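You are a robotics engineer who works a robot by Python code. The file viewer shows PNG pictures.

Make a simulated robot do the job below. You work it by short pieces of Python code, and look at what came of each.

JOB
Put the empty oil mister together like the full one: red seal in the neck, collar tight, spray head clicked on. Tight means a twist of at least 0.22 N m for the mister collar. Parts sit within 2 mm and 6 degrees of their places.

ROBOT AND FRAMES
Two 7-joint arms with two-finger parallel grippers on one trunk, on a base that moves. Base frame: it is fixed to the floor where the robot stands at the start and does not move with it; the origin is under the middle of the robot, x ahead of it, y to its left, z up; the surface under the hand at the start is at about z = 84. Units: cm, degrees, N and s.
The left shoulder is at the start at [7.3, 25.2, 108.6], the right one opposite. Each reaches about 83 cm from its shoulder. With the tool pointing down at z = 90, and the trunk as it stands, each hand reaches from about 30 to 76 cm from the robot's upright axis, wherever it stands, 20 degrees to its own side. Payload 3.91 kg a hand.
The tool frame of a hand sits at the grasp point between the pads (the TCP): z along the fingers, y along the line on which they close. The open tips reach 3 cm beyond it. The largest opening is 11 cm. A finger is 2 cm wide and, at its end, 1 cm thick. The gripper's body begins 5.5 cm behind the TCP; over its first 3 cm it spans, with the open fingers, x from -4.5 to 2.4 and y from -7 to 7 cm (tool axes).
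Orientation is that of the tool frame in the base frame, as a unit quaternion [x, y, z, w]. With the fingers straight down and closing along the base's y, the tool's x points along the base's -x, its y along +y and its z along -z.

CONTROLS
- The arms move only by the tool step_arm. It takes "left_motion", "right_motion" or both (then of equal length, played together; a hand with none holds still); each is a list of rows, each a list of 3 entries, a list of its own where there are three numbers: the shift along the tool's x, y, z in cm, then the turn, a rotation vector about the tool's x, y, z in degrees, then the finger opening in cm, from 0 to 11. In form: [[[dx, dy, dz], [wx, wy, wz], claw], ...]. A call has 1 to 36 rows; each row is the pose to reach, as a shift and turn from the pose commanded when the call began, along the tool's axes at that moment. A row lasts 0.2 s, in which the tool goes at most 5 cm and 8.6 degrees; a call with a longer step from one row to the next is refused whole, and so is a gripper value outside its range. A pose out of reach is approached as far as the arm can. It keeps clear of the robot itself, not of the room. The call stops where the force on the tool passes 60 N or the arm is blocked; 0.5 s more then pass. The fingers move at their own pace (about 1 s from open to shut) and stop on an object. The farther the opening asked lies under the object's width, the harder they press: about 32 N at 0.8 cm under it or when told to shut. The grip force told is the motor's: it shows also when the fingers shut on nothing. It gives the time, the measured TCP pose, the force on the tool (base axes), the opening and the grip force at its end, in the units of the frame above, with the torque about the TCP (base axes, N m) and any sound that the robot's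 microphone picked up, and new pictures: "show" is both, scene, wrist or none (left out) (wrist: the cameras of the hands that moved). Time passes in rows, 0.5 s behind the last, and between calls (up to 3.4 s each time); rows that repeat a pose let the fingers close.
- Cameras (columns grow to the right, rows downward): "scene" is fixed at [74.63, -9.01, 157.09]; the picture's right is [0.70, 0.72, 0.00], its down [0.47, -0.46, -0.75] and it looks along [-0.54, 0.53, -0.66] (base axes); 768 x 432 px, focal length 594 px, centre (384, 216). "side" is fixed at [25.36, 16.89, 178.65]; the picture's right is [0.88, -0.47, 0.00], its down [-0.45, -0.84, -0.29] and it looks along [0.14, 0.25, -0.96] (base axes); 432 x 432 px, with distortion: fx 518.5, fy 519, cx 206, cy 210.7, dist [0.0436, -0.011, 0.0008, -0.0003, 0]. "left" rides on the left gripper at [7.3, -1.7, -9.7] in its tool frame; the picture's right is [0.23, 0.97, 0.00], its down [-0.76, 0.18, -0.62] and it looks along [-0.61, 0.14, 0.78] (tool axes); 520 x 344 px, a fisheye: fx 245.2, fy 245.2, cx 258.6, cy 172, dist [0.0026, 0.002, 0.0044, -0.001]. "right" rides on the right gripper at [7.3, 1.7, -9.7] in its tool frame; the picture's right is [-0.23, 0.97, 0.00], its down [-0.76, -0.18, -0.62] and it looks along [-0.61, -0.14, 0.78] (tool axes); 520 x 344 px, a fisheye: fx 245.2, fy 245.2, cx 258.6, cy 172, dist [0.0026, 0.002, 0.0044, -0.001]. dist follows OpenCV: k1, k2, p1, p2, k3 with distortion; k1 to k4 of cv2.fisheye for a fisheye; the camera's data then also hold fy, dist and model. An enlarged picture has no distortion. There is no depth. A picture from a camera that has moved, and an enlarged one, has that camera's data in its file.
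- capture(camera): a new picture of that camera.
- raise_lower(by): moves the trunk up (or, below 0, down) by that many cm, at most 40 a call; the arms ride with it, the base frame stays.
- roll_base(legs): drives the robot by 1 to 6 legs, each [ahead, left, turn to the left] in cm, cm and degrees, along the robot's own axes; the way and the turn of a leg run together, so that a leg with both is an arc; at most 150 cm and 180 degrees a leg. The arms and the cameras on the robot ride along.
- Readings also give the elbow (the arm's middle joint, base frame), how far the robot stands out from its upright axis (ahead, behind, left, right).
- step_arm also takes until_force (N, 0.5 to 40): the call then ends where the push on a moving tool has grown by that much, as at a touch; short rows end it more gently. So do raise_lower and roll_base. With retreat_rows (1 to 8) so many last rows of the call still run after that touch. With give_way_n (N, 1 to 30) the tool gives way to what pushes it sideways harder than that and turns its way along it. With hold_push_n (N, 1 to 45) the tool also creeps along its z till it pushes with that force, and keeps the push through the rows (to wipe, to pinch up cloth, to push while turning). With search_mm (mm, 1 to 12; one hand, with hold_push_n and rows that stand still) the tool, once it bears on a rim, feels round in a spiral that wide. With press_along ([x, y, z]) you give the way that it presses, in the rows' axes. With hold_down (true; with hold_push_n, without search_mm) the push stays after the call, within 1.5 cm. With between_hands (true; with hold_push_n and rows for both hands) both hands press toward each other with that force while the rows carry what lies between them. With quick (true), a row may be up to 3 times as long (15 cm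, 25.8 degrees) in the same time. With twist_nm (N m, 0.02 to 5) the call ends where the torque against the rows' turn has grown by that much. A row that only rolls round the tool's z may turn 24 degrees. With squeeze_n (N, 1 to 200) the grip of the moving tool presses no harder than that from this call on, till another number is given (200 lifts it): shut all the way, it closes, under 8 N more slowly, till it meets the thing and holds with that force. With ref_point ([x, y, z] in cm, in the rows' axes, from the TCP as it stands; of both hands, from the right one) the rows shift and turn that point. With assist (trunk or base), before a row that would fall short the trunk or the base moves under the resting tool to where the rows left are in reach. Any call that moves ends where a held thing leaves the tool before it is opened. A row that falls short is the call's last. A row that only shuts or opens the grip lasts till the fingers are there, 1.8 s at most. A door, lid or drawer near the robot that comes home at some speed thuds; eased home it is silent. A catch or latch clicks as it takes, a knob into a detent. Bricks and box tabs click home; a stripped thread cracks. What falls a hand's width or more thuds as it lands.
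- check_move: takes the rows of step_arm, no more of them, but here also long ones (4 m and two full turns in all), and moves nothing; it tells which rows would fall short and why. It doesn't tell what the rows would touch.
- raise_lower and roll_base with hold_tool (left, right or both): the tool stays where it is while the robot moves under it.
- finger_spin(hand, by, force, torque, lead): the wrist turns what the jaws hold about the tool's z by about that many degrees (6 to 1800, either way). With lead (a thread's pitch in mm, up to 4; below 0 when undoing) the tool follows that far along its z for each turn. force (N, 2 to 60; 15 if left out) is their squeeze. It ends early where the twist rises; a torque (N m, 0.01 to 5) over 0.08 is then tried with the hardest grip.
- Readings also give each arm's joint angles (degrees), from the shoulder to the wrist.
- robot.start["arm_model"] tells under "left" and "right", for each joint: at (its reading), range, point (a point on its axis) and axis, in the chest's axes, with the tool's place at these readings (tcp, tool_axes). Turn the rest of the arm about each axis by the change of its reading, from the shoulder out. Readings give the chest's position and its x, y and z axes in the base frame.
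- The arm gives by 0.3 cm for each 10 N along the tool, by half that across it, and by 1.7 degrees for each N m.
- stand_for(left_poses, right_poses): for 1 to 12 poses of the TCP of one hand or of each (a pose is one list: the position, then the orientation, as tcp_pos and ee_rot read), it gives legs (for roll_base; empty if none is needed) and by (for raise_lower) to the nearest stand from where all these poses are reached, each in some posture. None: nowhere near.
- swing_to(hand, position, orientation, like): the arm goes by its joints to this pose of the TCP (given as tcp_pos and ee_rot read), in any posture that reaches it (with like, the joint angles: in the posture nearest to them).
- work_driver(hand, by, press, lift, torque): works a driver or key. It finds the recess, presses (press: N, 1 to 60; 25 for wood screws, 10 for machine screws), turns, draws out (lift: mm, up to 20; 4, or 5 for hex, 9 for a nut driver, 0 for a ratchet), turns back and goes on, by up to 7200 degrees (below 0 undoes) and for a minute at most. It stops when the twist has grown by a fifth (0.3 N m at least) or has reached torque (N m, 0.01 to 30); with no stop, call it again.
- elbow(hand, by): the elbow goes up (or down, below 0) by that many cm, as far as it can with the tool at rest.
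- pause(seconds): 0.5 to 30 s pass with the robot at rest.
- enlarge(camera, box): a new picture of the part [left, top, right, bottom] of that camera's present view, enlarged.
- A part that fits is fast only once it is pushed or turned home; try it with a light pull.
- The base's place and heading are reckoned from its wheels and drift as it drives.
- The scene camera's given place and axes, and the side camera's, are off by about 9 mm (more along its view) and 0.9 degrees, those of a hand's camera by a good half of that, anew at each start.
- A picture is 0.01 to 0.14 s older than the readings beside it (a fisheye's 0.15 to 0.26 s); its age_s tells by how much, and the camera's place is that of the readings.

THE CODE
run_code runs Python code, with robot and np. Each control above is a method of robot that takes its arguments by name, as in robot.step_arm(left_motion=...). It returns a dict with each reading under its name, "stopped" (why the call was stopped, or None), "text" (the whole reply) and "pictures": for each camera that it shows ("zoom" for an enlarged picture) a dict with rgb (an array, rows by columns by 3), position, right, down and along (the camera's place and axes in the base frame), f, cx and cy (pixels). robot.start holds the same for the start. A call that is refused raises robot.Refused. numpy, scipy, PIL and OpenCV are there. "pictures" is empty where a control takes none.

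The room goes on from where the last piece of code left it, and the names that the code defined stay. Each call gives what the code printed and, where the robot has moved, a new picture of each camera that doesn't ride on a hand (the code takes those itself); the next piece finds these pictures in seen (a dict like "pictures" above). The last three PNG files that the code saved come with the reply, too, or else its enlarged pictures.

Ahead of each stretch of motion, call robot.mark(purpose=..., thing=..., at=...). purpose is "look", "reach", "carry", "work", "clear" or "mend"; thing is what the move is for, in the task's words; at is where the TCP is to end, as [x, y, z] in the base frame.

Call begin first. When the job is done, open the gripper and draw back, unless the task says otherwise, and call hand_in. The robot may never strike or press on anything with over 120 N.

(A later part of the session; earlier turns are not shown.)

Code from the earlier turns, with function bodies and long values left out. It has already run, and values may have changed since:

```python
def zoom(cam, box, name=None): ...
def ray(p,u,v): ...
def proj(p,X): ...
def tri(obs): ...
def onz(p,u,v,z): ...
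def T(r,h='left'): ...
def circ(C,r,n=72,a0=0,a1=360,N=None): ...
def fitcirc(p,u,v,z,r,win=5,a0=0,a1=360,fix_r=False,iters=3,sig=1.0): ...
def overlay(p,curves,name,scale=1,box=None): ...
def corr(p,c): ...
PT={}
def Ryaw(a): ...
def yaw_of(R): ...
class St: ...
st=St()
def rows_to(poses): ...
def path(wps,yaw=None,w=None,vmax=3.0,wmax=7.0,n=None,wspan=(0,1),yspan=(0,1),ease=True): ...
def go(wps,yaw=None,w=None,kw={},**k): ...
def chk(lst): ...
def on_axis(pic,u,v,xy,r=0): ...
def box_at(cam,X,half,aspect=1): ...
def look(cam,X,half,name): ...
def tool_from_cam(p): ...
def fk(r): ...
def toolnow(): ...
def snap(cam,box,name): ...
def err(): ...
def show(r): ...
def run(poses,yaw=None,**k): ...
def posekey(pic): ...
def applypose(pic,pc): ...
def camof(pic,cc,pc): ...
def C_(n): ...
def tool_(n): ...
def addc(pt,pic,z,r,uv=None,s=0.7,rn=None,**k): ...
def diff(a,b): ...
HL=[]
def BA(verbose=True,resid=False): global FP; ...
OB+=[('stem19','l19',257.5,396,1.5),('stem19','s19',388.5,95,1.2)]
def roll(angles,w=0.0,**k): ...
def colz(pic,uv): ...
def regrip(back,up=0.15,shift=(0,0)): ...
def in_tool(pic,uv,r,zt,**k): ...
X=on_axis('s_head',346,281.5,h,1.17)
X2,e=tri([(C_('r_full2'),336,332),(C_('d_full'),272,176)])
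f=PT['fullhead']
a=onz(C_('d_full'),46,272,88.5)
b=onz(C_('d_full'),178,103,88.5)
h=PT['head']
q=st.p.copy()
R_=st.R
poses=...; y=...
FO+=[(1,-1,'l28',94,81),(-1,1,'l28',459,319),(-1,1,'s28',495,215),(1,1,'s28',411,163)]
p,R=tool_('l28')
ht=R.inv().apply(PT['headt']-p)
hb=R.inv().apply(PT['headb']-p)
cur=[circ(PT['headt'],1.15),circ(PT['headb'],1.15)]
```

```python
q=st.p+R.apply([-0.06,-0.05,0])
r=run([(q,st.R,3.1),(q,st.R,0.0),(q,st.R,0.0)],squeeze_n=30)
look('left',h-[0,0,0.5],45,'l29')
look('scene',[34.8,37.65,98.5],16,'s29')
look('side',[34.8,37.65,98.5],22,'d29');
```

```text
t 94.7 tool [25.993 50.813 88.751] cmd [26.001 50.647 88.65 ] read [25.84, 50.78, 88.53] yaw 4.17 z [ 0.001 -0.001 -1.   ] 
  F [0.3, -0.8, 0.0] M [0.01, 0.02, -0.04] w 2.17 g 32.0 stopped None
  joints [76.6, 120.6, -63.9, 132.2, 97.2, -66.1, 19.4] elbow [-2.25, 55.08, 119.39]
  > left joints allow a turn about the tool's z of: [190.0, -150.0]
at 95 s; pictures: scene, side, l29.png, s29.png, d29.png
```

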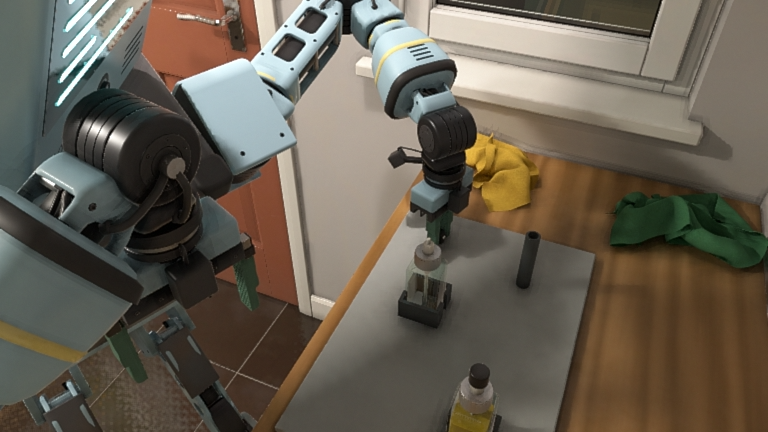

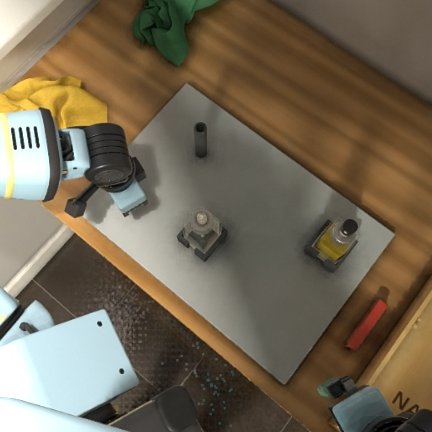

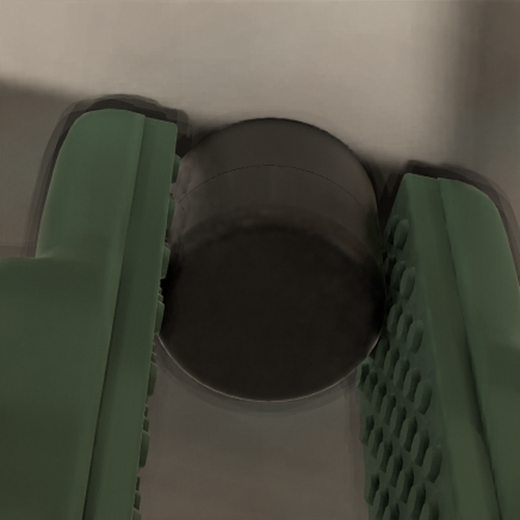

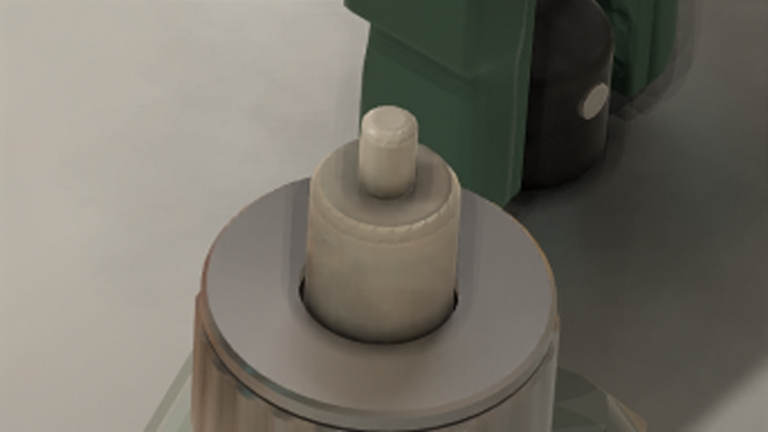

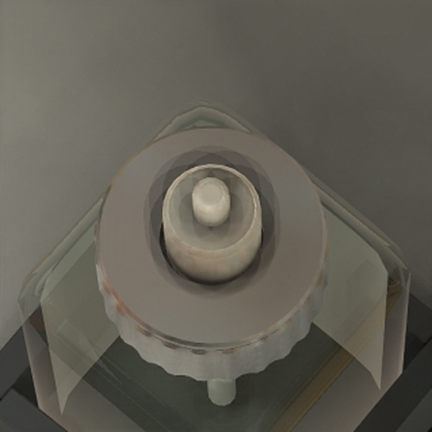

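```python
PT['colF']=np.array([34.82,37.66,97.45]); PT['stemF']=np.array([34.82,37.66,99.95])
addc('colF','s29',97.45,1.85,uv=(379,291),win=4,s=1.2,a0=-190,a1=90)
addc('colF','d29',97.45,1.85,uv=(213,233),win=3,s=1.2)
OB+=[('stemF','s29',390,118,1.5),('stemF','d29',211.5,193,1.5)]
# the head in the grip, from the hand camera
p,R=tool_('l29')
uv,rr,C,e=fitcirc(C_('l29'),272,307,p[2]-1.72,1.1,win=4,a0=-70,a1=70,fix_r=True); ht=R.inv().apply(C-p); print('top',ht,e)
uv,rr,C,e=fitcirc(C_('l29'),274,213,p[2]-3.45,1.15,win=4,a0=135,a1=245,fix_r=True); hb=R.inv().apply(C-p); print('bottom',hb,e)
BA(False); diff('stemF','colF'); print(PT['stemF'],PT['colF'],PT['stem2'])
print('scene only',onz(C_('s29'),390,118,99.93),onz(C_('s15b'),393,93,99.93))
tgt=np.array([PT['stemF'][0],PT['stemF'][1]+0.03,104.6])
poses,y=path([st.p+[0.05,-0.05,5],[27.5,48.3,100.8],[32,42,105.4],tgt],yaw=-156,n=34,yspan=(0.1,1))
print(max(np.degrees((poses[i][1].inv()*poses[i+1][1]).magnitude()) for i in range(len(poses)-1)))
print(robot.check_move(left_motion=rows_to(poses))['text'])
```

```text
colF s29 [379.624 287.28 ] 1.854 [34.816 37.705 97.45 ] 0.29
colF d29 [213.395 235.214] 1.86 [34.825 37.668 97.45 ] 0.55
top [-0.191  0.026  1.72 ] 0.18536304267047882
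bottom [-0.113  0.023  3.45 ] 0.26496258460377653
big [(('fl', 'l17'), -2.9), (('stem2', 'l18'), 2.1), (('f', 1, -1, 'l7'), -2.2), ((34.68, 37.849, 99.622), -2.0), ((34.691, 37.537, 103.4), 2.2)]
stemF - colF [0.003 0.003 2.477] +- [0.025 0.031 0.044]
[34.837 37.682 99.956] [34.834 37.679 97.479] [ 34.868  37.595 100.006]
scene only [34.817 37.703 99.93 ] [34.801 37.679 99.93 ]
7.83409096049032
every row is in reach
at 95 s; pictures: scene, side
```

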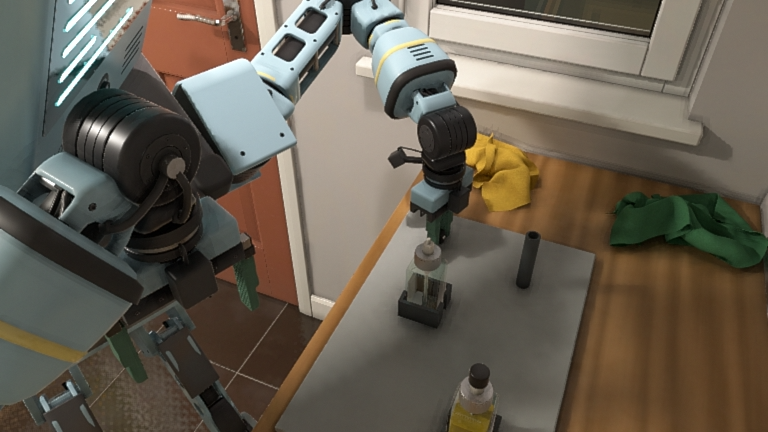

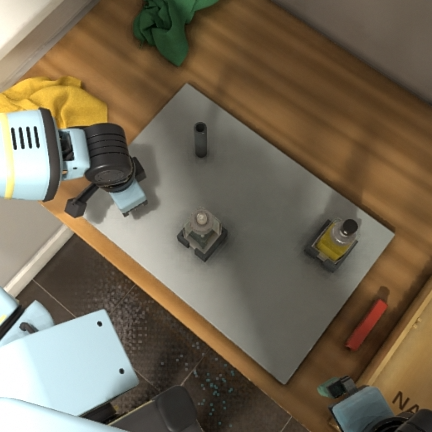

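```python
robot.mark(purpose='carry',thing='spray head',at=[34.8,37.7,102.6])
tgt=np.array([PT['stemF'][0],PT['stemF'][1],104.5])-Ryaw(-156).apply([-0.14,0.02,0])
poses,y=path([st.p+[0.05,-0.05,5],[27.5,48.3,100.8],[32,42,105.3],tgt],yaw=-156,n=34,yspan=(0.1,1))
r=run(poses,y)
look('left',[34.8,37.65,100.3],42,'l30')
look('scene',[34.8,37.65,100.0],20,'s30');
```

```text
t 101.9 tool [ 34.987  37.827 104.471] cmd [ 34.957  37.757 104.5  ] read [34.73, 37.64, 104.42] yaw -156.03 z [-0.     0.005 -1.   ] 
  F [-0.3, -1.2, 0.8] M [0.02, -0.01, -0.02] w 2.17 g 31.3 stopped None
  joints [31.0, 110.5, 19.0, 127.8, 117.7, -91.9, -114.4] elbow [10.04, 55.8, 121.19]
  > left joints allow a turn about the tool's z of: [60.0, -310.0]
at 102 s; pictures: scene, side, l30.png, s30.png
```

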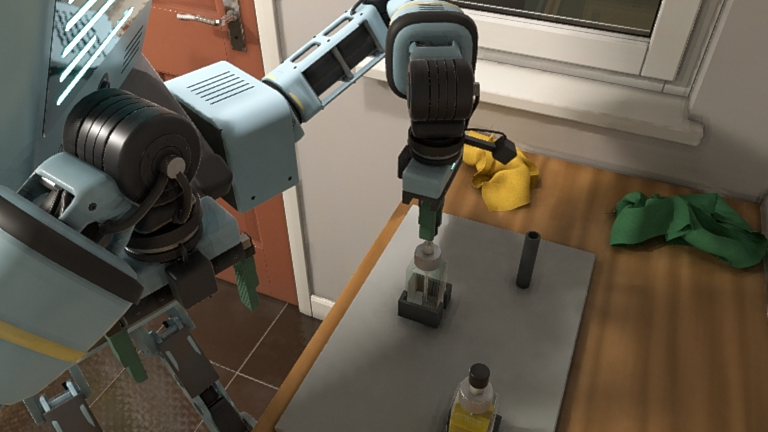

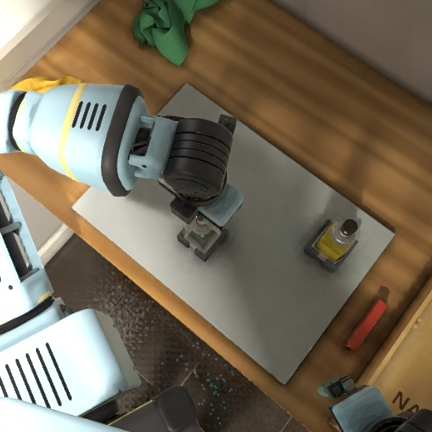

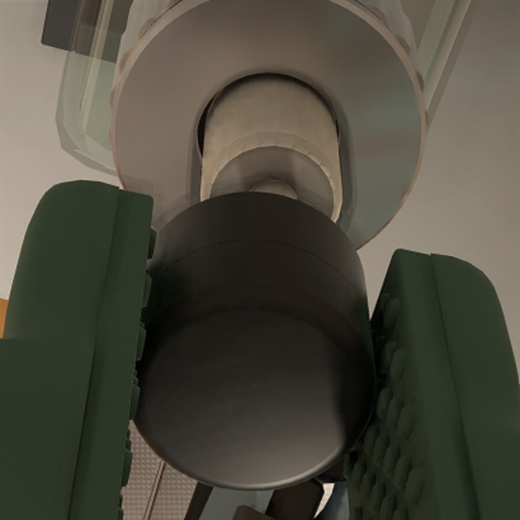

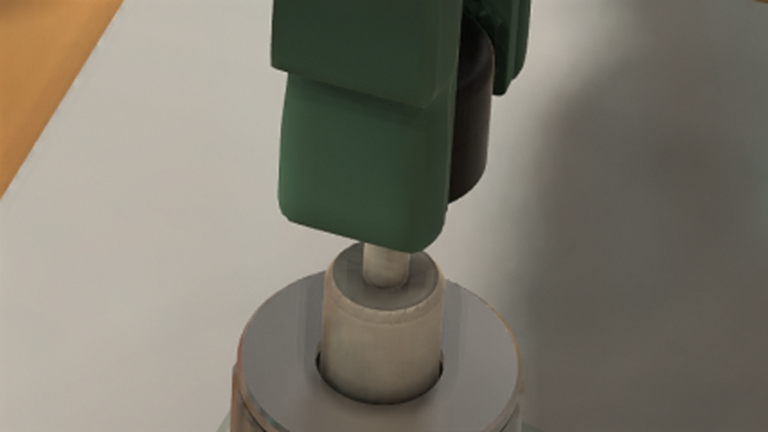

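```python
p,R=tool_('l30'); PT['hb30']=p+R.apply([-0.12,0.0,3.42]); PT['ht30']=p+R.apply([-0.15,0,1.7])
addc('colF','l30',97.48,0.855,uv=(269,142),win=3,s=1.0,a0=-60,a1=100,fix_r=True)
addc('colF','s30',97.48,0.855,uv=(379.5,361),win=3,s=1.0,a0=-140,a1=40,fix_r=True)
addc('hb30','l30',PT['hb30'][2],1.14,uv=(256,293),win=4,s=1.2,a0=-30,a1=80,fix_r=True)
addc('ht30','l30',PT['ht30'][2],1.14,uv=(255,387),win=4,s=1.2,a0=135,a1=275,fix_r=True)
addc('hb30','s30',PT['hb30'][2],1.14,uv=(401,152),win=5,s=2.0,a0=-8,a1=45,fix_r=True)
FO+=[(1,-1,'l30',153,197),(1,1,'l30',397,249)]
BA(False); diff('colF','hb30'); diff('stemF','hb30')
p,R=tool_('l30'); print(p,R.inv().apply(PT['hb30']-p) )
hb=PT['hb30']; c=PT['colF']
cur=[circ(hb,1.14),circ(hb+[0,0,1.72],1.14),circ(c,1.85),circ(c,.855),circ(c+[0,0,1.58],.68),circ(c+[0,0,1.58],.3)]
overlay(C_('l30'),cur,'o1',2); overlay(C_('s30'),cur,'o2',2);
```

```text
colF l30 [267.463 141.211] 0.855 [34.98  37.643 97.48 ] 0.44
colF s30 [379.727 360.219] 0.855 [34.837 37.664 97.48 ] 0.21
hb30 l30 [251.933 294.176] 1.14 [ 34.89   37.779 101.05 ] 0.24
ht30 l30 [248.061 390.594] 1.14 [ 34.881  37.802 102.77 ] 0.54
hb30 s30 [398.929 152.515] 1.14 [ 34.768  37.875 101.05 ] 0.01
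big [(('fl', 'l17'), -2.9), (('stem2', 'l18'), 2.2), (('f', 1, -1, 'l7'), -2.2), ((34.68, 37.849, 99.622), -2.0), ((34.691, 37.537, 103.4), 2.1)]
colF - hb30 [ 0.049 -0.159 -3.628] +- [0.024 0.017 0.037]
stemF - hb30 [ 0.051 -0.154 -1.147] +- [0.033 0.034 0.053]
[ 34.875  37.846 104.484] [-0.079  0.013  3.367]
at 102 s; pictures: o1.png, o2.png
```

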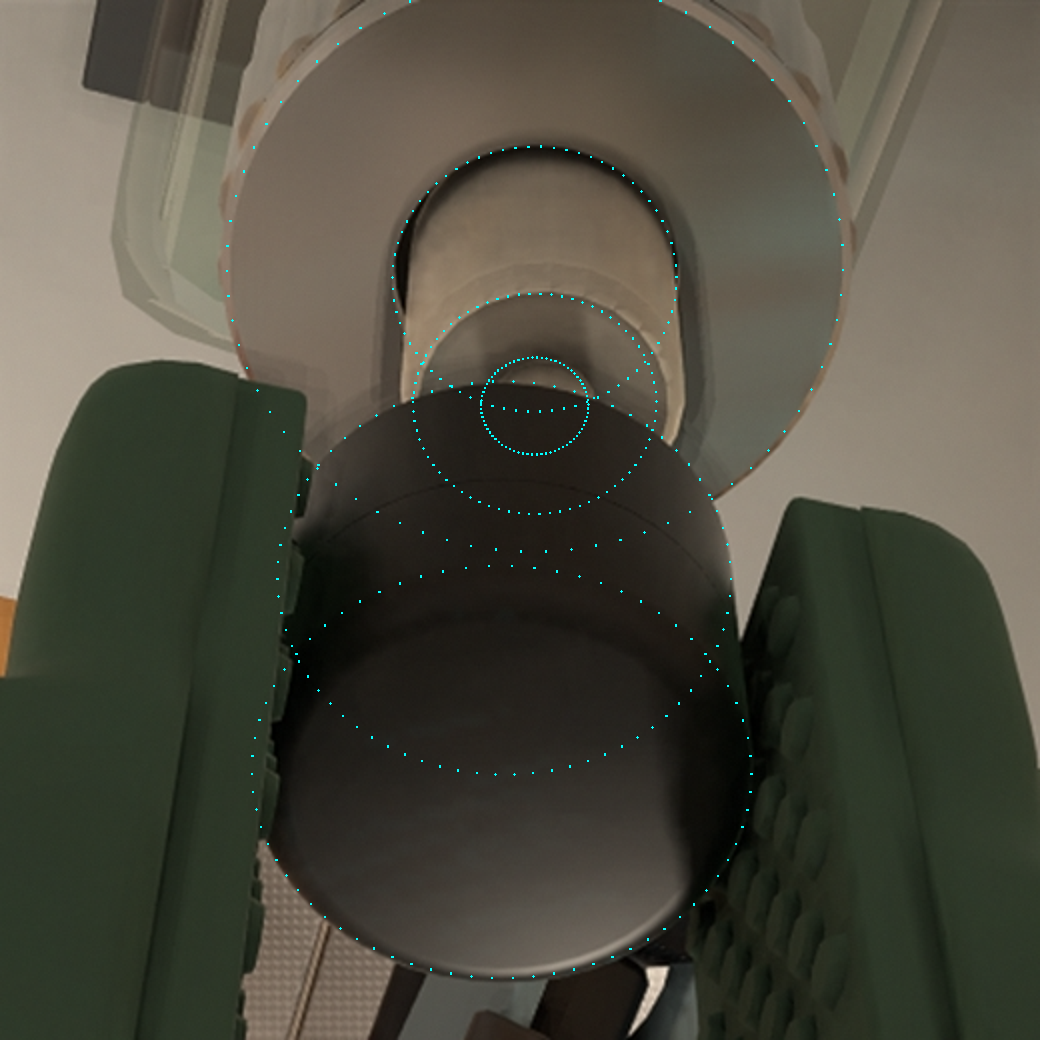

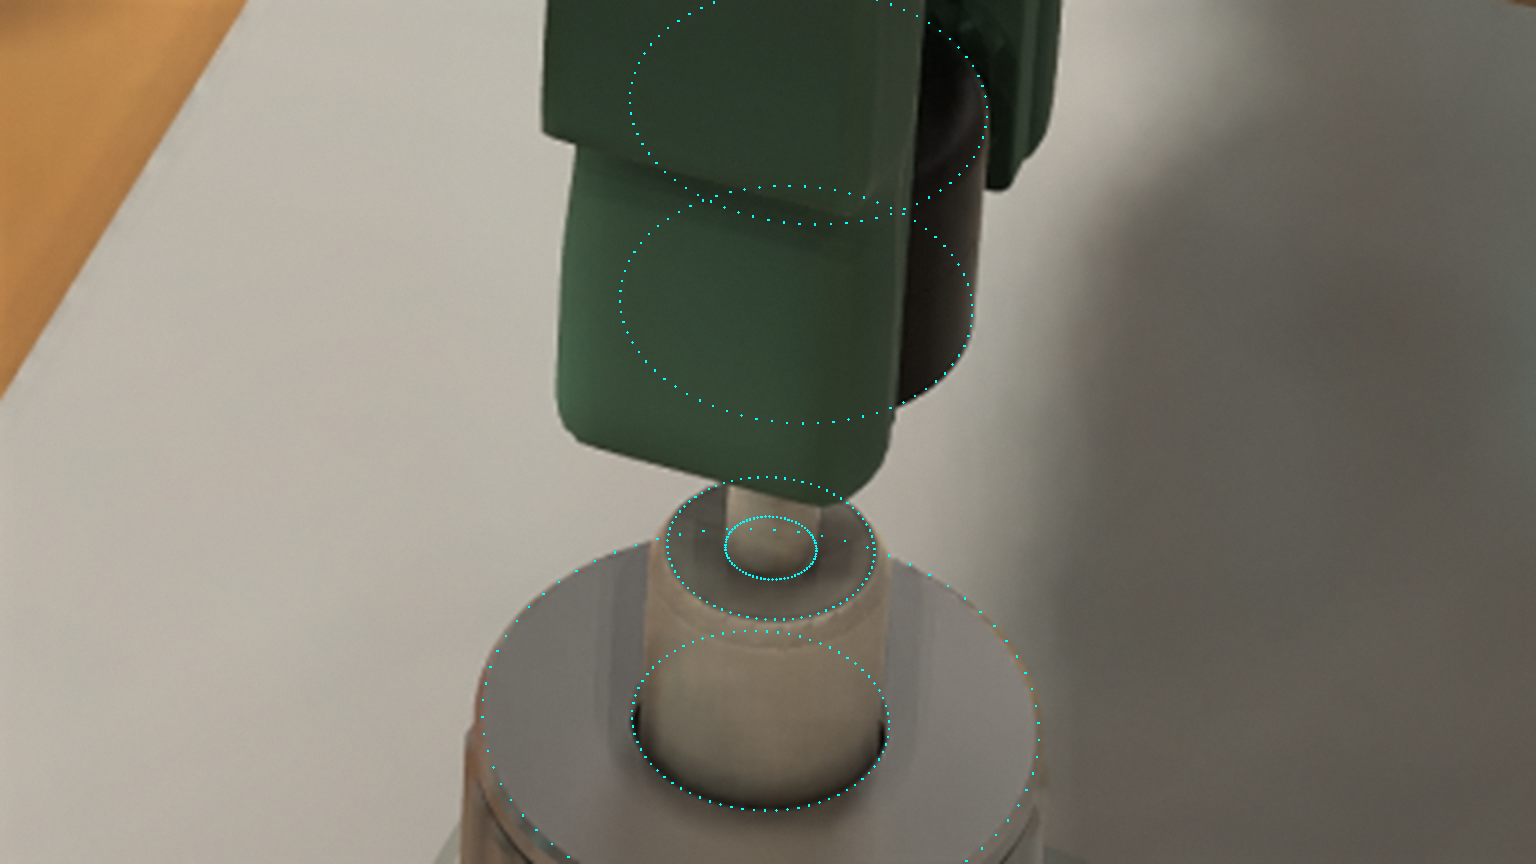

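```python
r=go([st.p+[0.07,-0.20,-0.95]],n=4)
look('left',[34.8,37.65,99.8],42,'l31')
look('scene',[34.8,37.65,100.0],20,'s31')
p,R=tool_('l31'); PT['hb31']=p+R.apply([-0.08,0.0,3.37])
addc('colF','l31',97.48,0.855,win=8,s=1.0,a0=-60,a1=100,fix_r=True)
addc('hb31','l31',PT['hb31'][2],1.14,win=5,s=1.2,a0=-30,a1=80,fix_r=True)
addc('hb31','s31',PT['hb31'][2],1.14,win=9,s=2.0,a0=-8,a1=45,fix_r=True)
HL.append(('hb30','l30','hb31','l31'))
BA(False); diff('colF','hb31')
hb=PT['hb31']; c=PT['colF']
cur=[circ(hb,1.14),circ(hb+[0,0,1.72],1.14),circ(c,1.85),circ(c,.855),circ(c+[0.02,-0.045,1.58],.68)]
overlay(C_('l31'),cur,'o1',2); overlay(C_('s31'),cur,'o2',2);
```

```text
t 103.0 tool [ 34.931  37.486 103.516] cmd [ 35.027  37.557 103.55 ] read [34.91, 37.48, 103.4] yaw -155.89 z [-0.     0.003 -1.   ] 
  F [-0.6, 0.1, -0.7] M [-0.02, 0.01, -0.03] w 2.17 g 32.3 stopped None
  joints [29.9, 110.3, 18.6, 128.7, 116.6, -90.5, -113.7] elbow [10.36, 56.08, 120.73]
  > left joints allow a turn about the tool's z of: [60.0, -310.0]
colF l31 [265.183 175.41 ] 0.855 [34.751 37.556 97.48 ] 0.85
hb31 l31 [276.536 294.086] 1.14 [ 34.857  37.454 100.146] 0.5
hb31 s31 [388.511 224.445] 1.14 [ 34.984  37.508 100.146] 0.03
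big [(('fl', 'l17'), -2.9), (('stem2', 'l18'), 2.2), (('f', 1, -1, 'l7'), -2.2), ((34.691, 37.537, 103.4), 2.1)]
colF - hb31 [-0.091  0.116 -2.616] +- [0.021 0.016 0.035]
at 103 s; pictures: scene, side, s31.png, o1.png, o2.png
```

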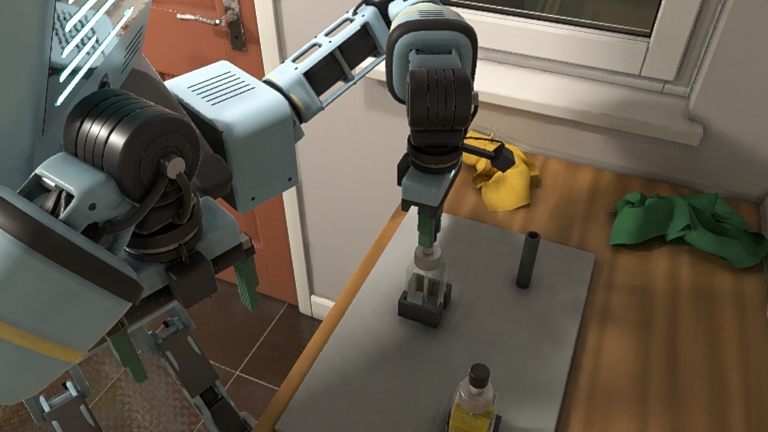

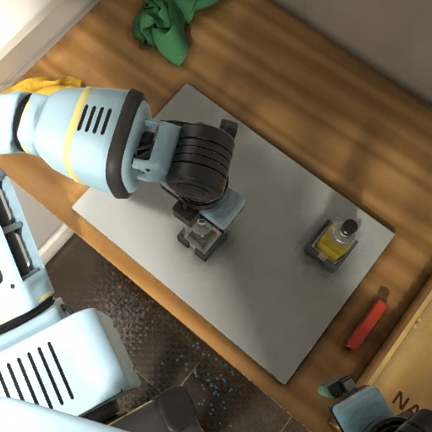

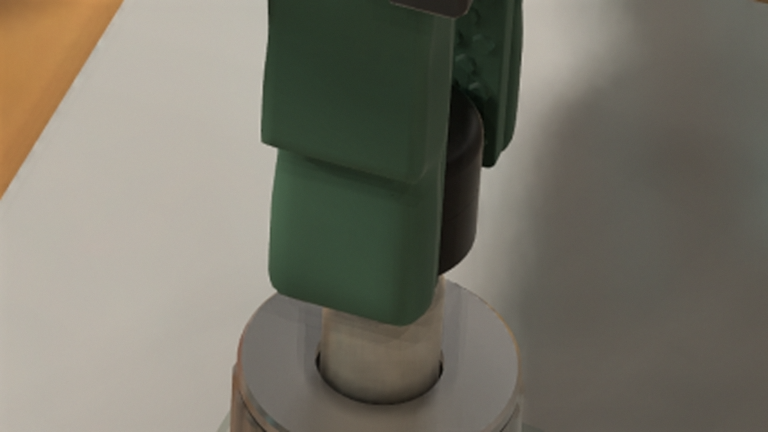

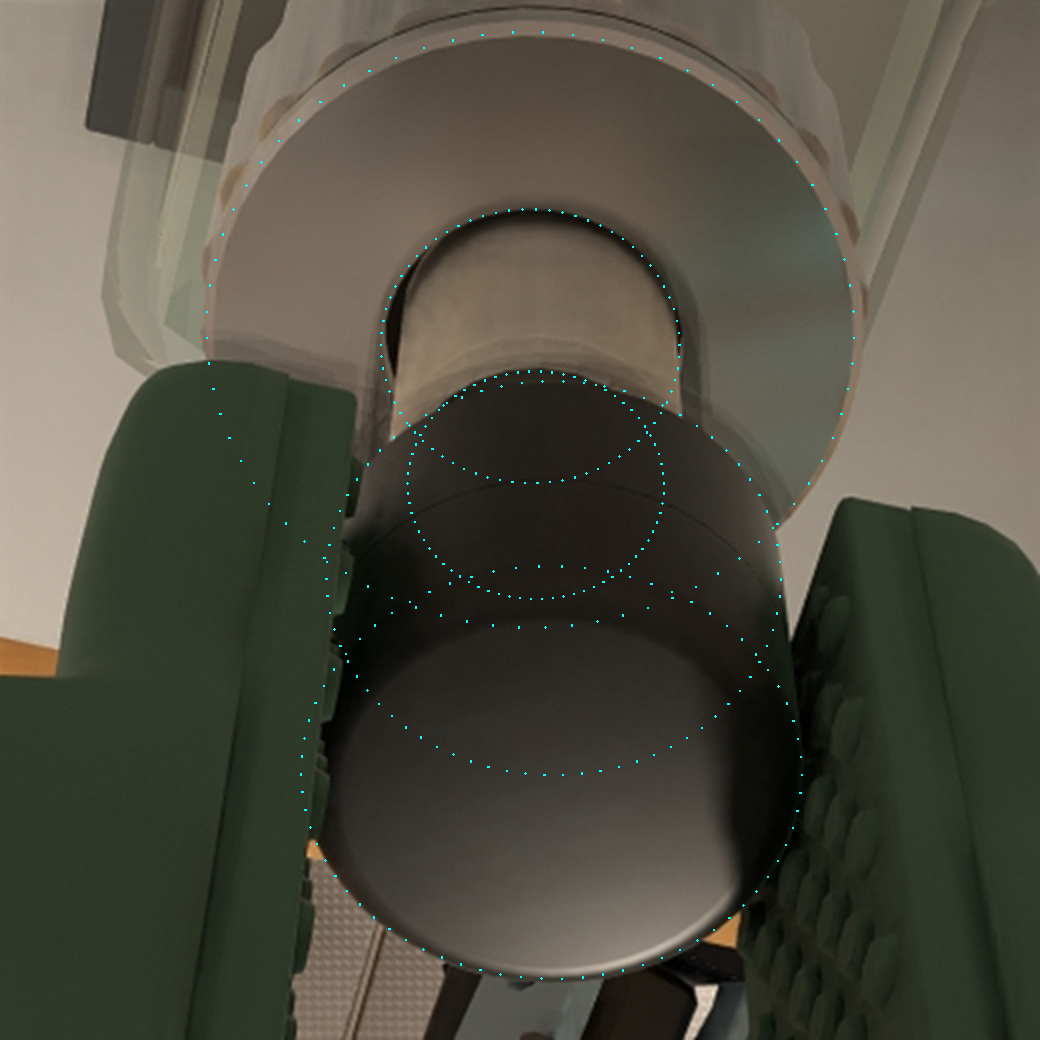

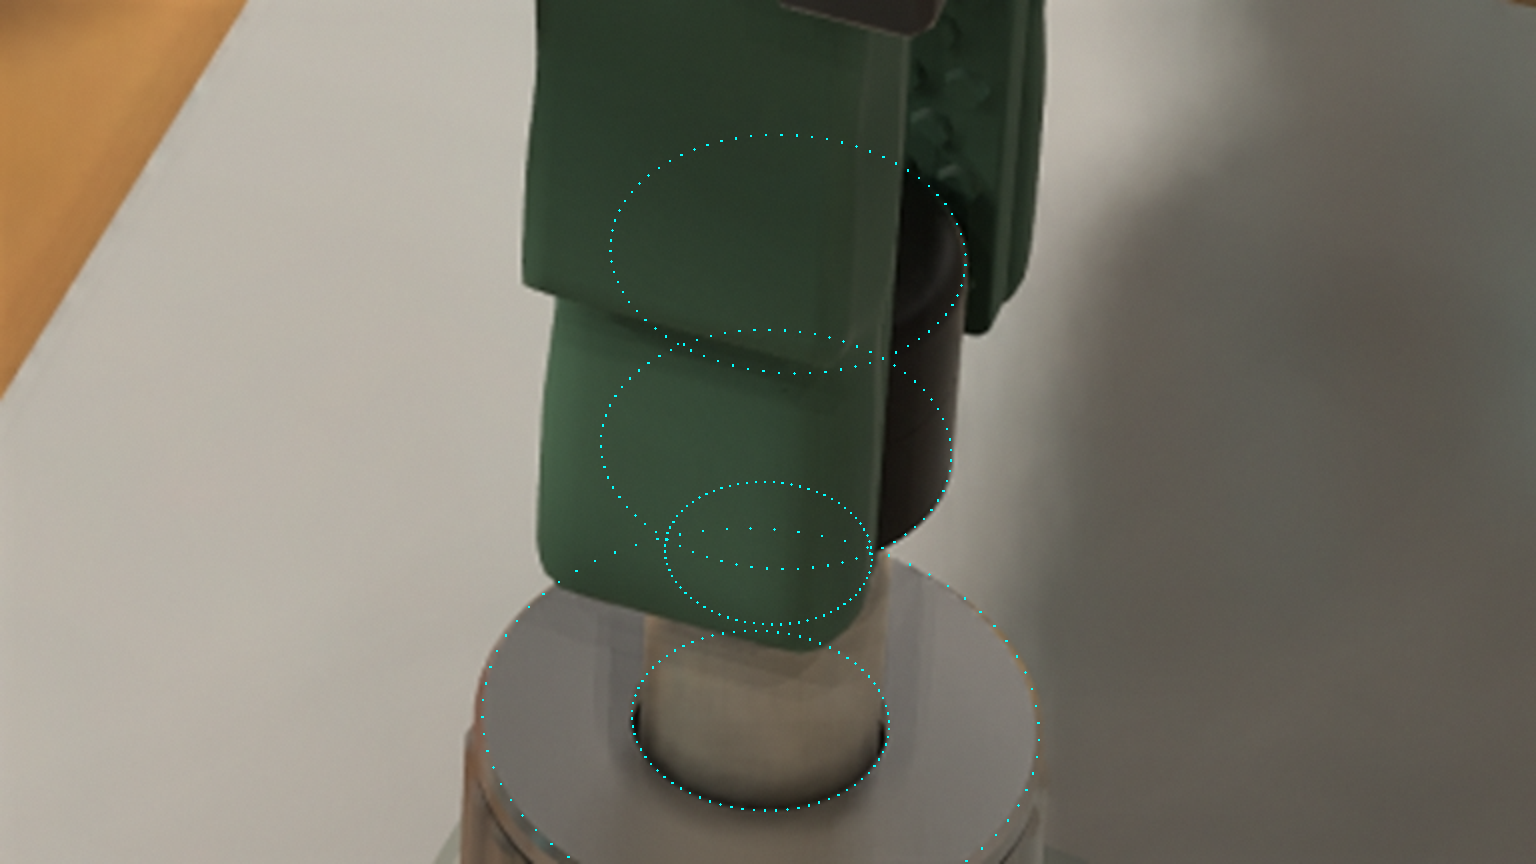

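```python
q=st.p+[-0.06,0.06,0]; cmdR=st.R; zref=PT['hb31'][2]
poses=[(q-[0,0,dz],st.R,0.0) for dz in (0.03,0.15,0.3,0.45,0.6,0.75,0.9,1.05)]
r=run(poses,until_force=4)
look('left',[34.8,37.65,99.5],42,'l32')
look('scene',[34.8,37.65,100.0],20,'s32')
p,R=tool_('l32'); PT['hb32']=p+R.apply([-0.08,0.0,3.37])
addc('colF','l32',97.48,0.855,win=9,s=1.0,a0=-60,a1=100,fix_r=True)
addc('hb32','l32',PT['hb32'][2],1.14,win=5,s=1.2,a0=-30,a1=80,fix_r=True)
addc('hb32','s32',PT['hb32'][2],1.14,win=9,s=2.0,a0=-8,a1=45,fix_r=True)
BA(False); diff('colF','hb32')
hb=PT['hb32']; c=PT['colF']
cur=[circ(hb,1.14),circ(hb+[0,0,1.72],1.14),circ(c,1.85),circ(c,.855)]
overlay(C_('l32'),cur,'o1',2); overlay(C_('s32'),cur,'o2',2);
```

```text
t 104.8 tool [ 34.922  37.548 103.104] cmd [ 34.922  37.548 103.104] read [34.75, 37.58, 103.06] yaw -155.94 z [ 0.002  0.004 -1.   ] 
  F [-0.3, 0.7, 0.1] M [0.0, 0.01, -0.03] w 2.17 g 31.9 stopped stopped in row 7 (left hand): the force on the tool changed by as much as was asked; the commanded pose now lies on the row's line, as far along as the tool got
  joints [30.1, 109.6, 18.0, 129.1, 115.8, -90.5, -113.5] elbow [10.29, 56.28, 120.28]
  > left joints allow a turn about the tool's z of: [60.0, -310.0]
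  > stopped in row 7 (left hand): the force on the tool changed by as much as was asked; the commanded pose now lies on the row's line, as far along as the tool got
colF l32 [273.281 178.659] 0.855 [34.813 37.546 97.48 ] 0.71
hb32 l32 [276.698 281.823] 1.14 [34.849 37.51  99.734] 0.2
hb32 s32 [387.583 238.804] 1.14 [34.865 37.636 99.734] 0.0
big [(('fl', 'l17'), -2.9), (('stem2', 'l18'), 2.2), (('f', 1, -1, 'l7'), -2.2), ((34.691, 37.537, 103.4), 2.1)]
colF - hb32 [-0.037  0.034 -2.255] +- [0.022 0.016 0.035]
at 105 s; pictures: scene, side, s32.png, o1.png, o2.png
```

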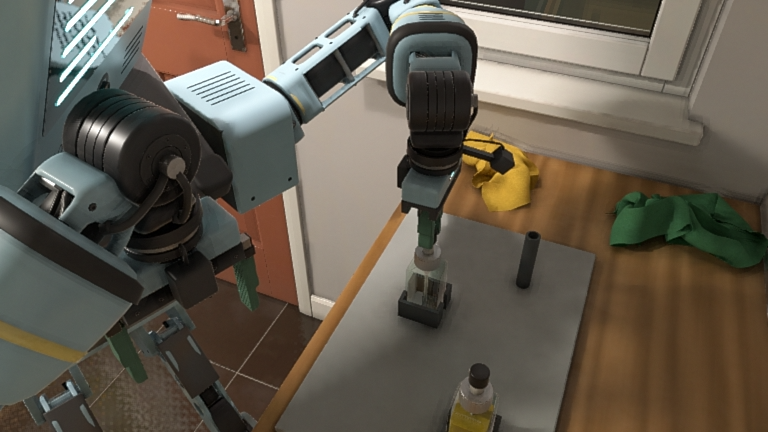

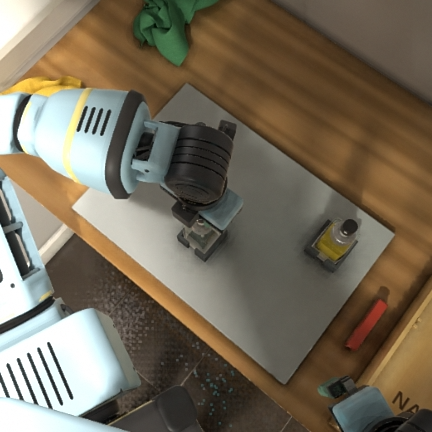

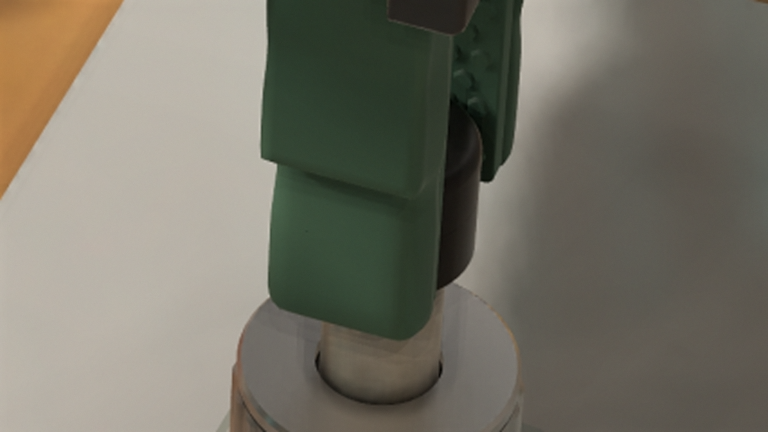

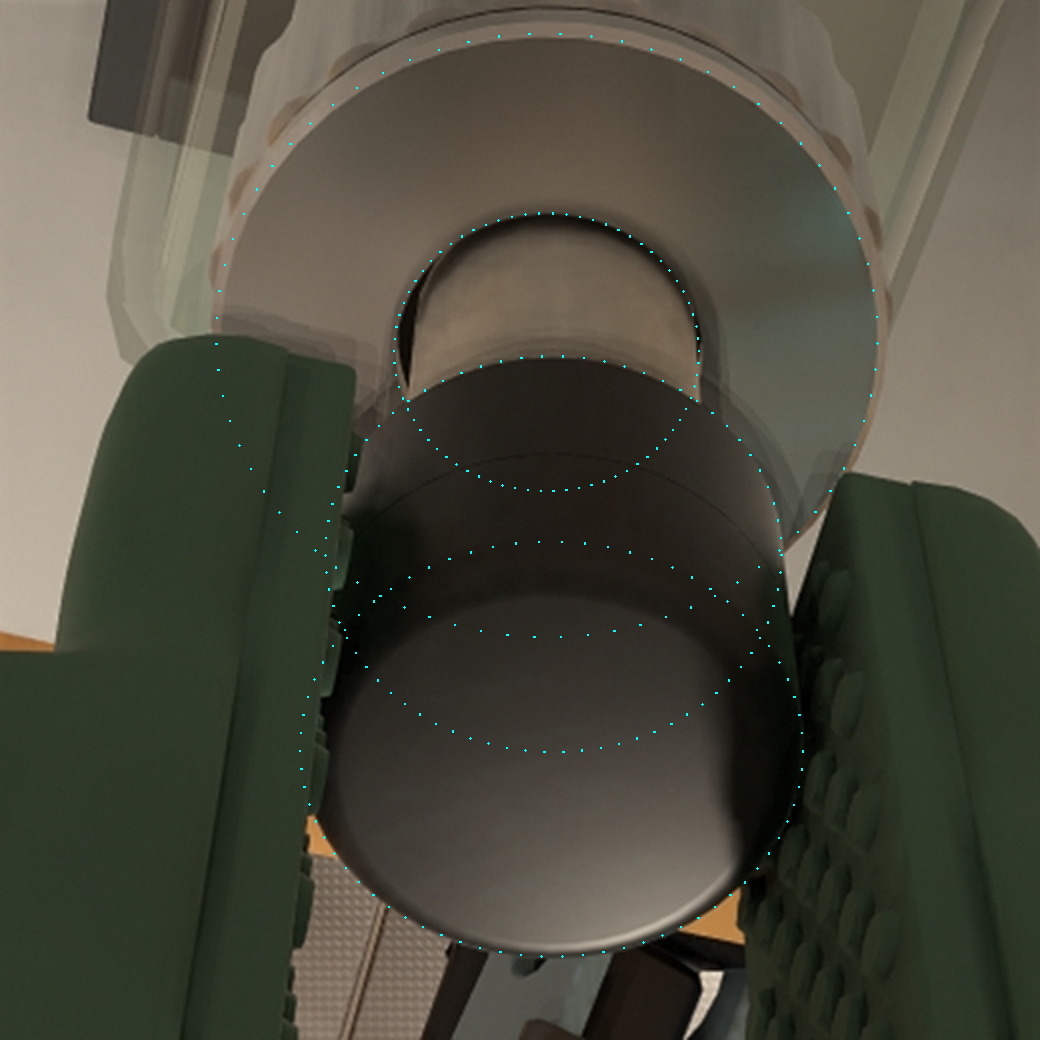

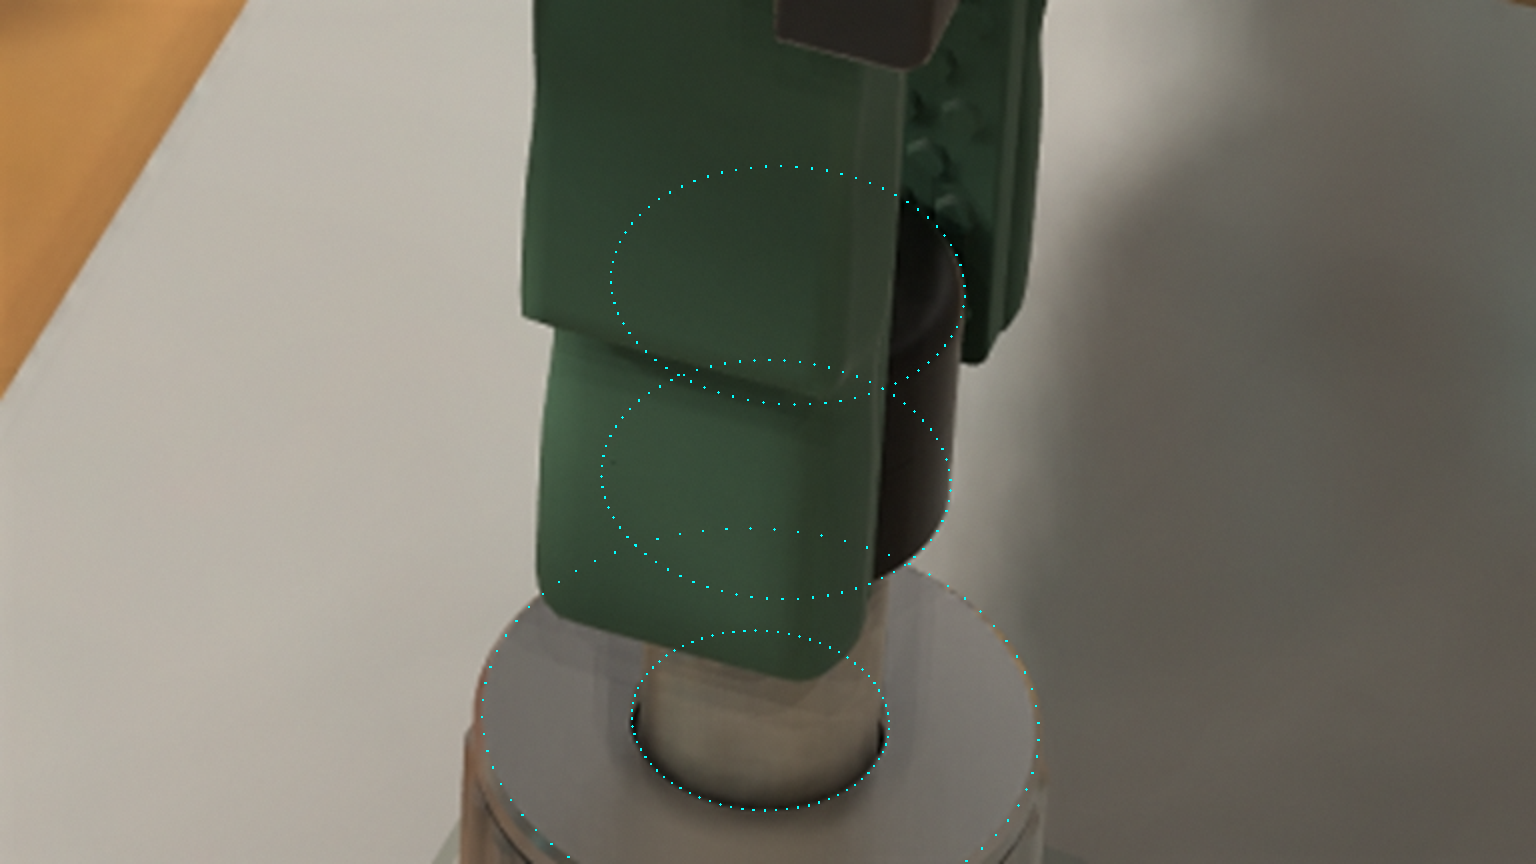

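```python
robot.mark(purpose='work',thing='spray head',at=[34.85,37.6,102.5])
st.R=cmdR; st.yaw=-156
q=st.p.copy()
poses=[(q-[0,0,dz],st.R,0.0) for dz in (0.15,0.35,0.55,0.75,0.95,1.1,1.25,1.4,1.4)]
r=run(poses,until_force=32)
print(r['text'])
look('left',[34.8,37.65,99.5],42,'l33')
look('scene',[34.8,37.65,100.0],20,'s33');
```

```text
t 106.8 tool [ 34.85   37.521 102.52 ] cmd [ 34.922  37.548 101.704] read [34.83, 37.59, 102.39] yaw -155.92 z [ 0.005  0.006 -1.   ] 
  F [-1.5, 2.1, 19.3] M [0.02, 0.02, -0.02] w 2.17 g 32.1 stopped None
  joints [29.8, 109.0, 17.5, 129.7, 114.5, -89.9, -113.1] elbow [10.38, 56.2, 120.19]
  > left joints allow a turn about the tool's z of: [60.0, -310.0]
  > heard: snap
time: 106.8
left_tcp_pos: [34.83, 37.59, 102.39]
left_ee_rot: [0.978, 0.209, 0.003, -0.002]
left_wrist_force: [-1.5, 2.1, 19.3]
left_moment: [0.02, 0.02, -0.02]
left_width: 2.17
left_grasp_force: 32.1
left_joint angles: [29.8, 109.0, 17.5, 129.7, 114.5, -89.9, -113.1]
left_elbow: [10.38, 56.2, 120.19]
right_tcp_pos: [36.32, 2.23, 114.17]
right_ee_rot: [0.0, 1.0, 0.001, 0.0]
right_wrist_force: [0.2, 0.2, -0.6]
right_moment: [-0.01, 0.01, -0.01]
right_width: 10.97
right_grasp_force: 0.0
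right_joint angles: [136.8, 4.3, -62.5, 96.8, 111.2, -115.2, 101.2]
right_elbow: [38.98, -25.17, 119.14]
left joints allow a turn about the tool's z of: [60.0, -310.0]
trunk travel left (down, up): [-34.9, 16.5]
robot x, y, heading: [-0.2, 0.11, -0.1]
stands out: [45.6, 30.7, 64.2, 32.3]
chest position: [5.57, -0.09, 109.6]
chest axes: [[0.8595, 0.0004, -0.5112], [-0.0001, 1.0, 0.0006], [0.5112, -0.0005, 0.8595]]
heard: snap
at 107 s; pictures: scene, side, l33.png, s33.png
```

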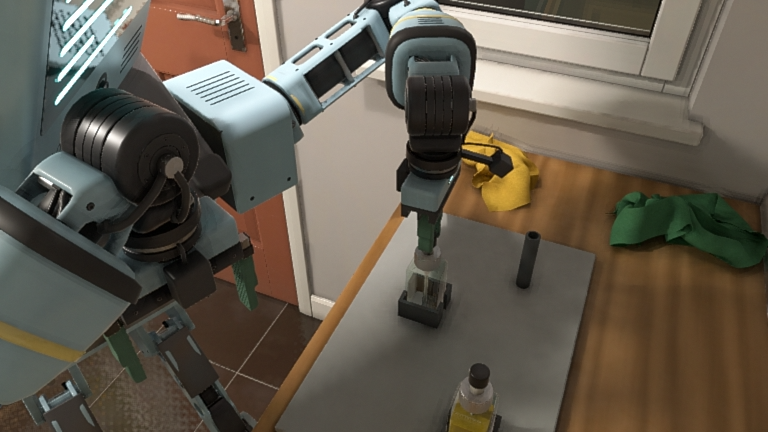

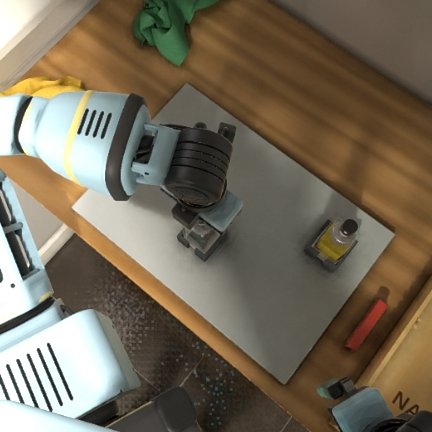

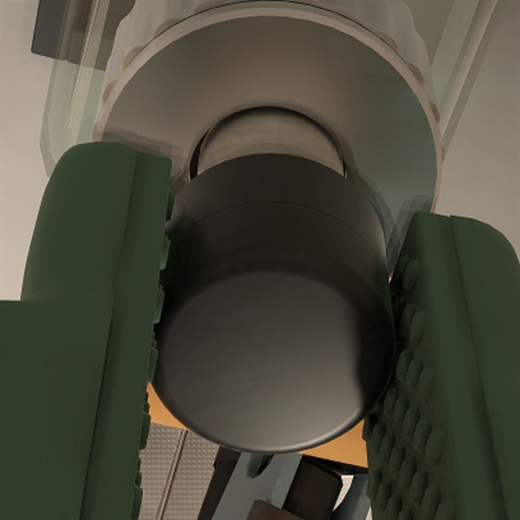

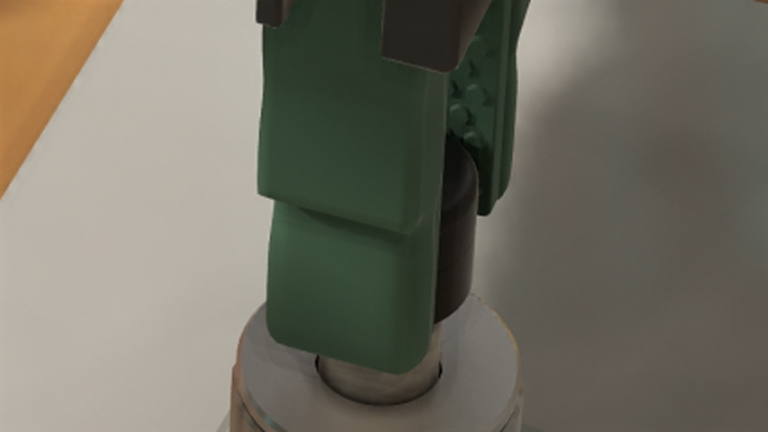

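```python
q=st.p.copy()
r=run([(q+[0,0,dz],st.R,0.0) for dz in (0.4,0.75,0.95,1.1,1.1,1.1)])
print([l for l in r['text'].split('\n') if 'mean' in l])
look('left',[34.8,37.65,99.5],42,'l34')
look('scene',[34.8,37.65,100.0],20,'s34');
```

```text
t 108.1 tool [ 34.97   37.616 102.663] cmd [ 34.922  37.548 102.804] read [34.89, 37.57, 102.52] yaw -155.94 z [-0.001  0.003 -1.   ] 
  F [-0.3, 0.0, -3.0] M [0.01, 0.01, 0.0] w 2.17 g 32.1 stopped None
  joints [29.9, 109.2, 17.8, 129.4, 115.3, -90.3, -113.4] elbow [10.32, 56.09, 120.49]
  > left joints allow a turn about the tool's z of: [60.0, -310.0]
['left_mean force: [-0.09, -0.16, -1.95]', 'right_mean force: [-0.29, 0.02, 0.18]']
at 108 s; pictures: scene, side, l34.png, s34.png
```

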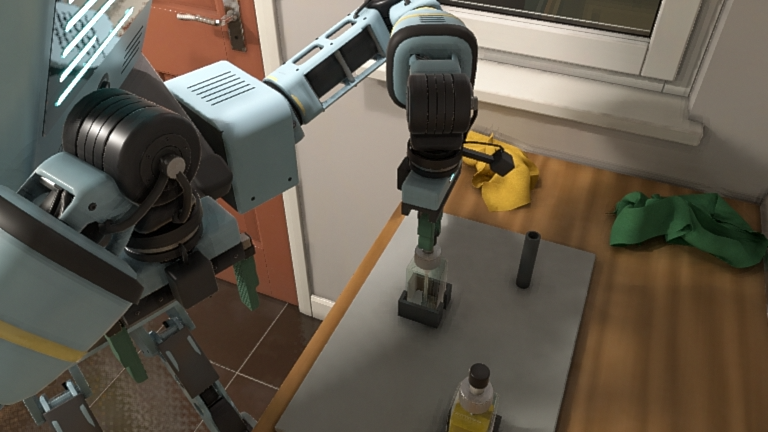

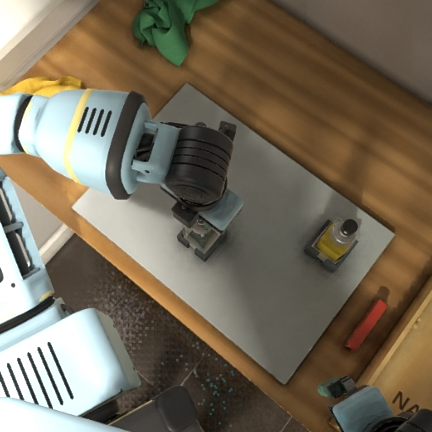

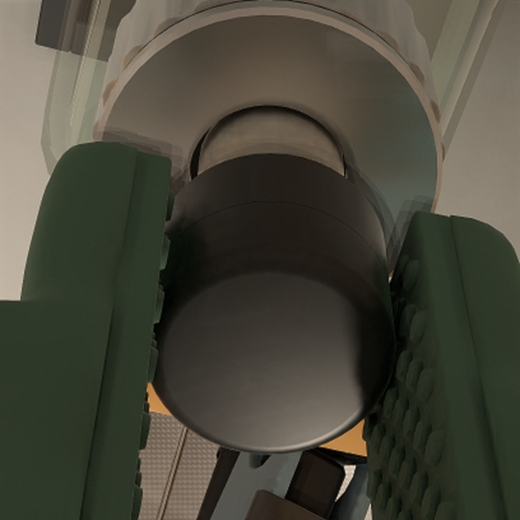

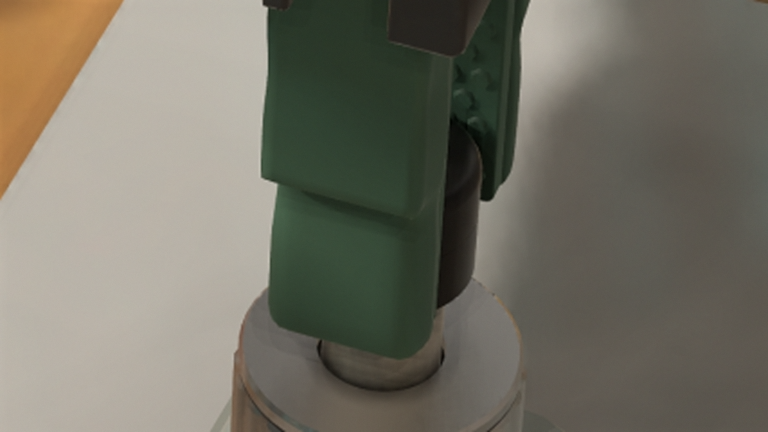

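```python
robot.mark(purpose='carry',thing='oil mister',at=[34.9,37.6,102.4])
q=st.p+[0,0,-0.40]
r=run([(st.p+[0,0,-0.22],st.R,0.0),(q,st.R,0.0)])
robot.mark(purpose='clear',thing='oil mister',at=[32,37.5,114])
first=[(q,st.R,3.2),(q,st.R,4.2)]
st.w=4.2
poses,y=path([q+[0,0,4],[33.8,37.5,111],[32,37.5,114.5]],w=11,vmax=3.0,wspan=(0,0.7))
r=run(first+poses,y)
look('scene',[34.8,37.65,94],48,'s35')
look('side',[34.8,37.65,96],36,'d35')
look('left',[34.8,37.65,98],45,'l35');
```

```text
t 108.7 tool [ 34.984  37.701 102.535] cmd [ 34.922  37.548 102.404] read [34.78, 37.49, 102.4] yaw -155.94 z [ 0.003  0.002 -1.   ] 
  F [0.0, -0.5, 1.9] M [-0.01, 0.03, -0.01] w 2.17 g 32.1 stopped None
  joints [29.8, 109.0, 17.6, 129.5, 114.9, -90.1, -113.3] elbow [10.51, 56.44, 120.06]
  > left joints allow a turn about the tool's z of: [60.0, -310.0]
t 111.3 tool [ 31.975  37.403 114.549] cmd [ 32.   37.5 114.5] read [31.92, 37.49, 114.46] yaw -155.97 z [ 0.002  0.002 -1.   ] 
  F [-0.1, 0.1, 0.6] M [-0.02, 0.02, 0.01] w 10.92 g 0.1 stopped None
  joints [39.0, 115.8, 26.4, 120.6, 130.8, -103.3, -116.1] elbow [8.07, 54.6, 124.3]
  > left joints allow a turn about the tool's z of: [60.0, -310.0]
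at 111 s; pictures: scene, side, s35.png, d35.png, l35.png
```

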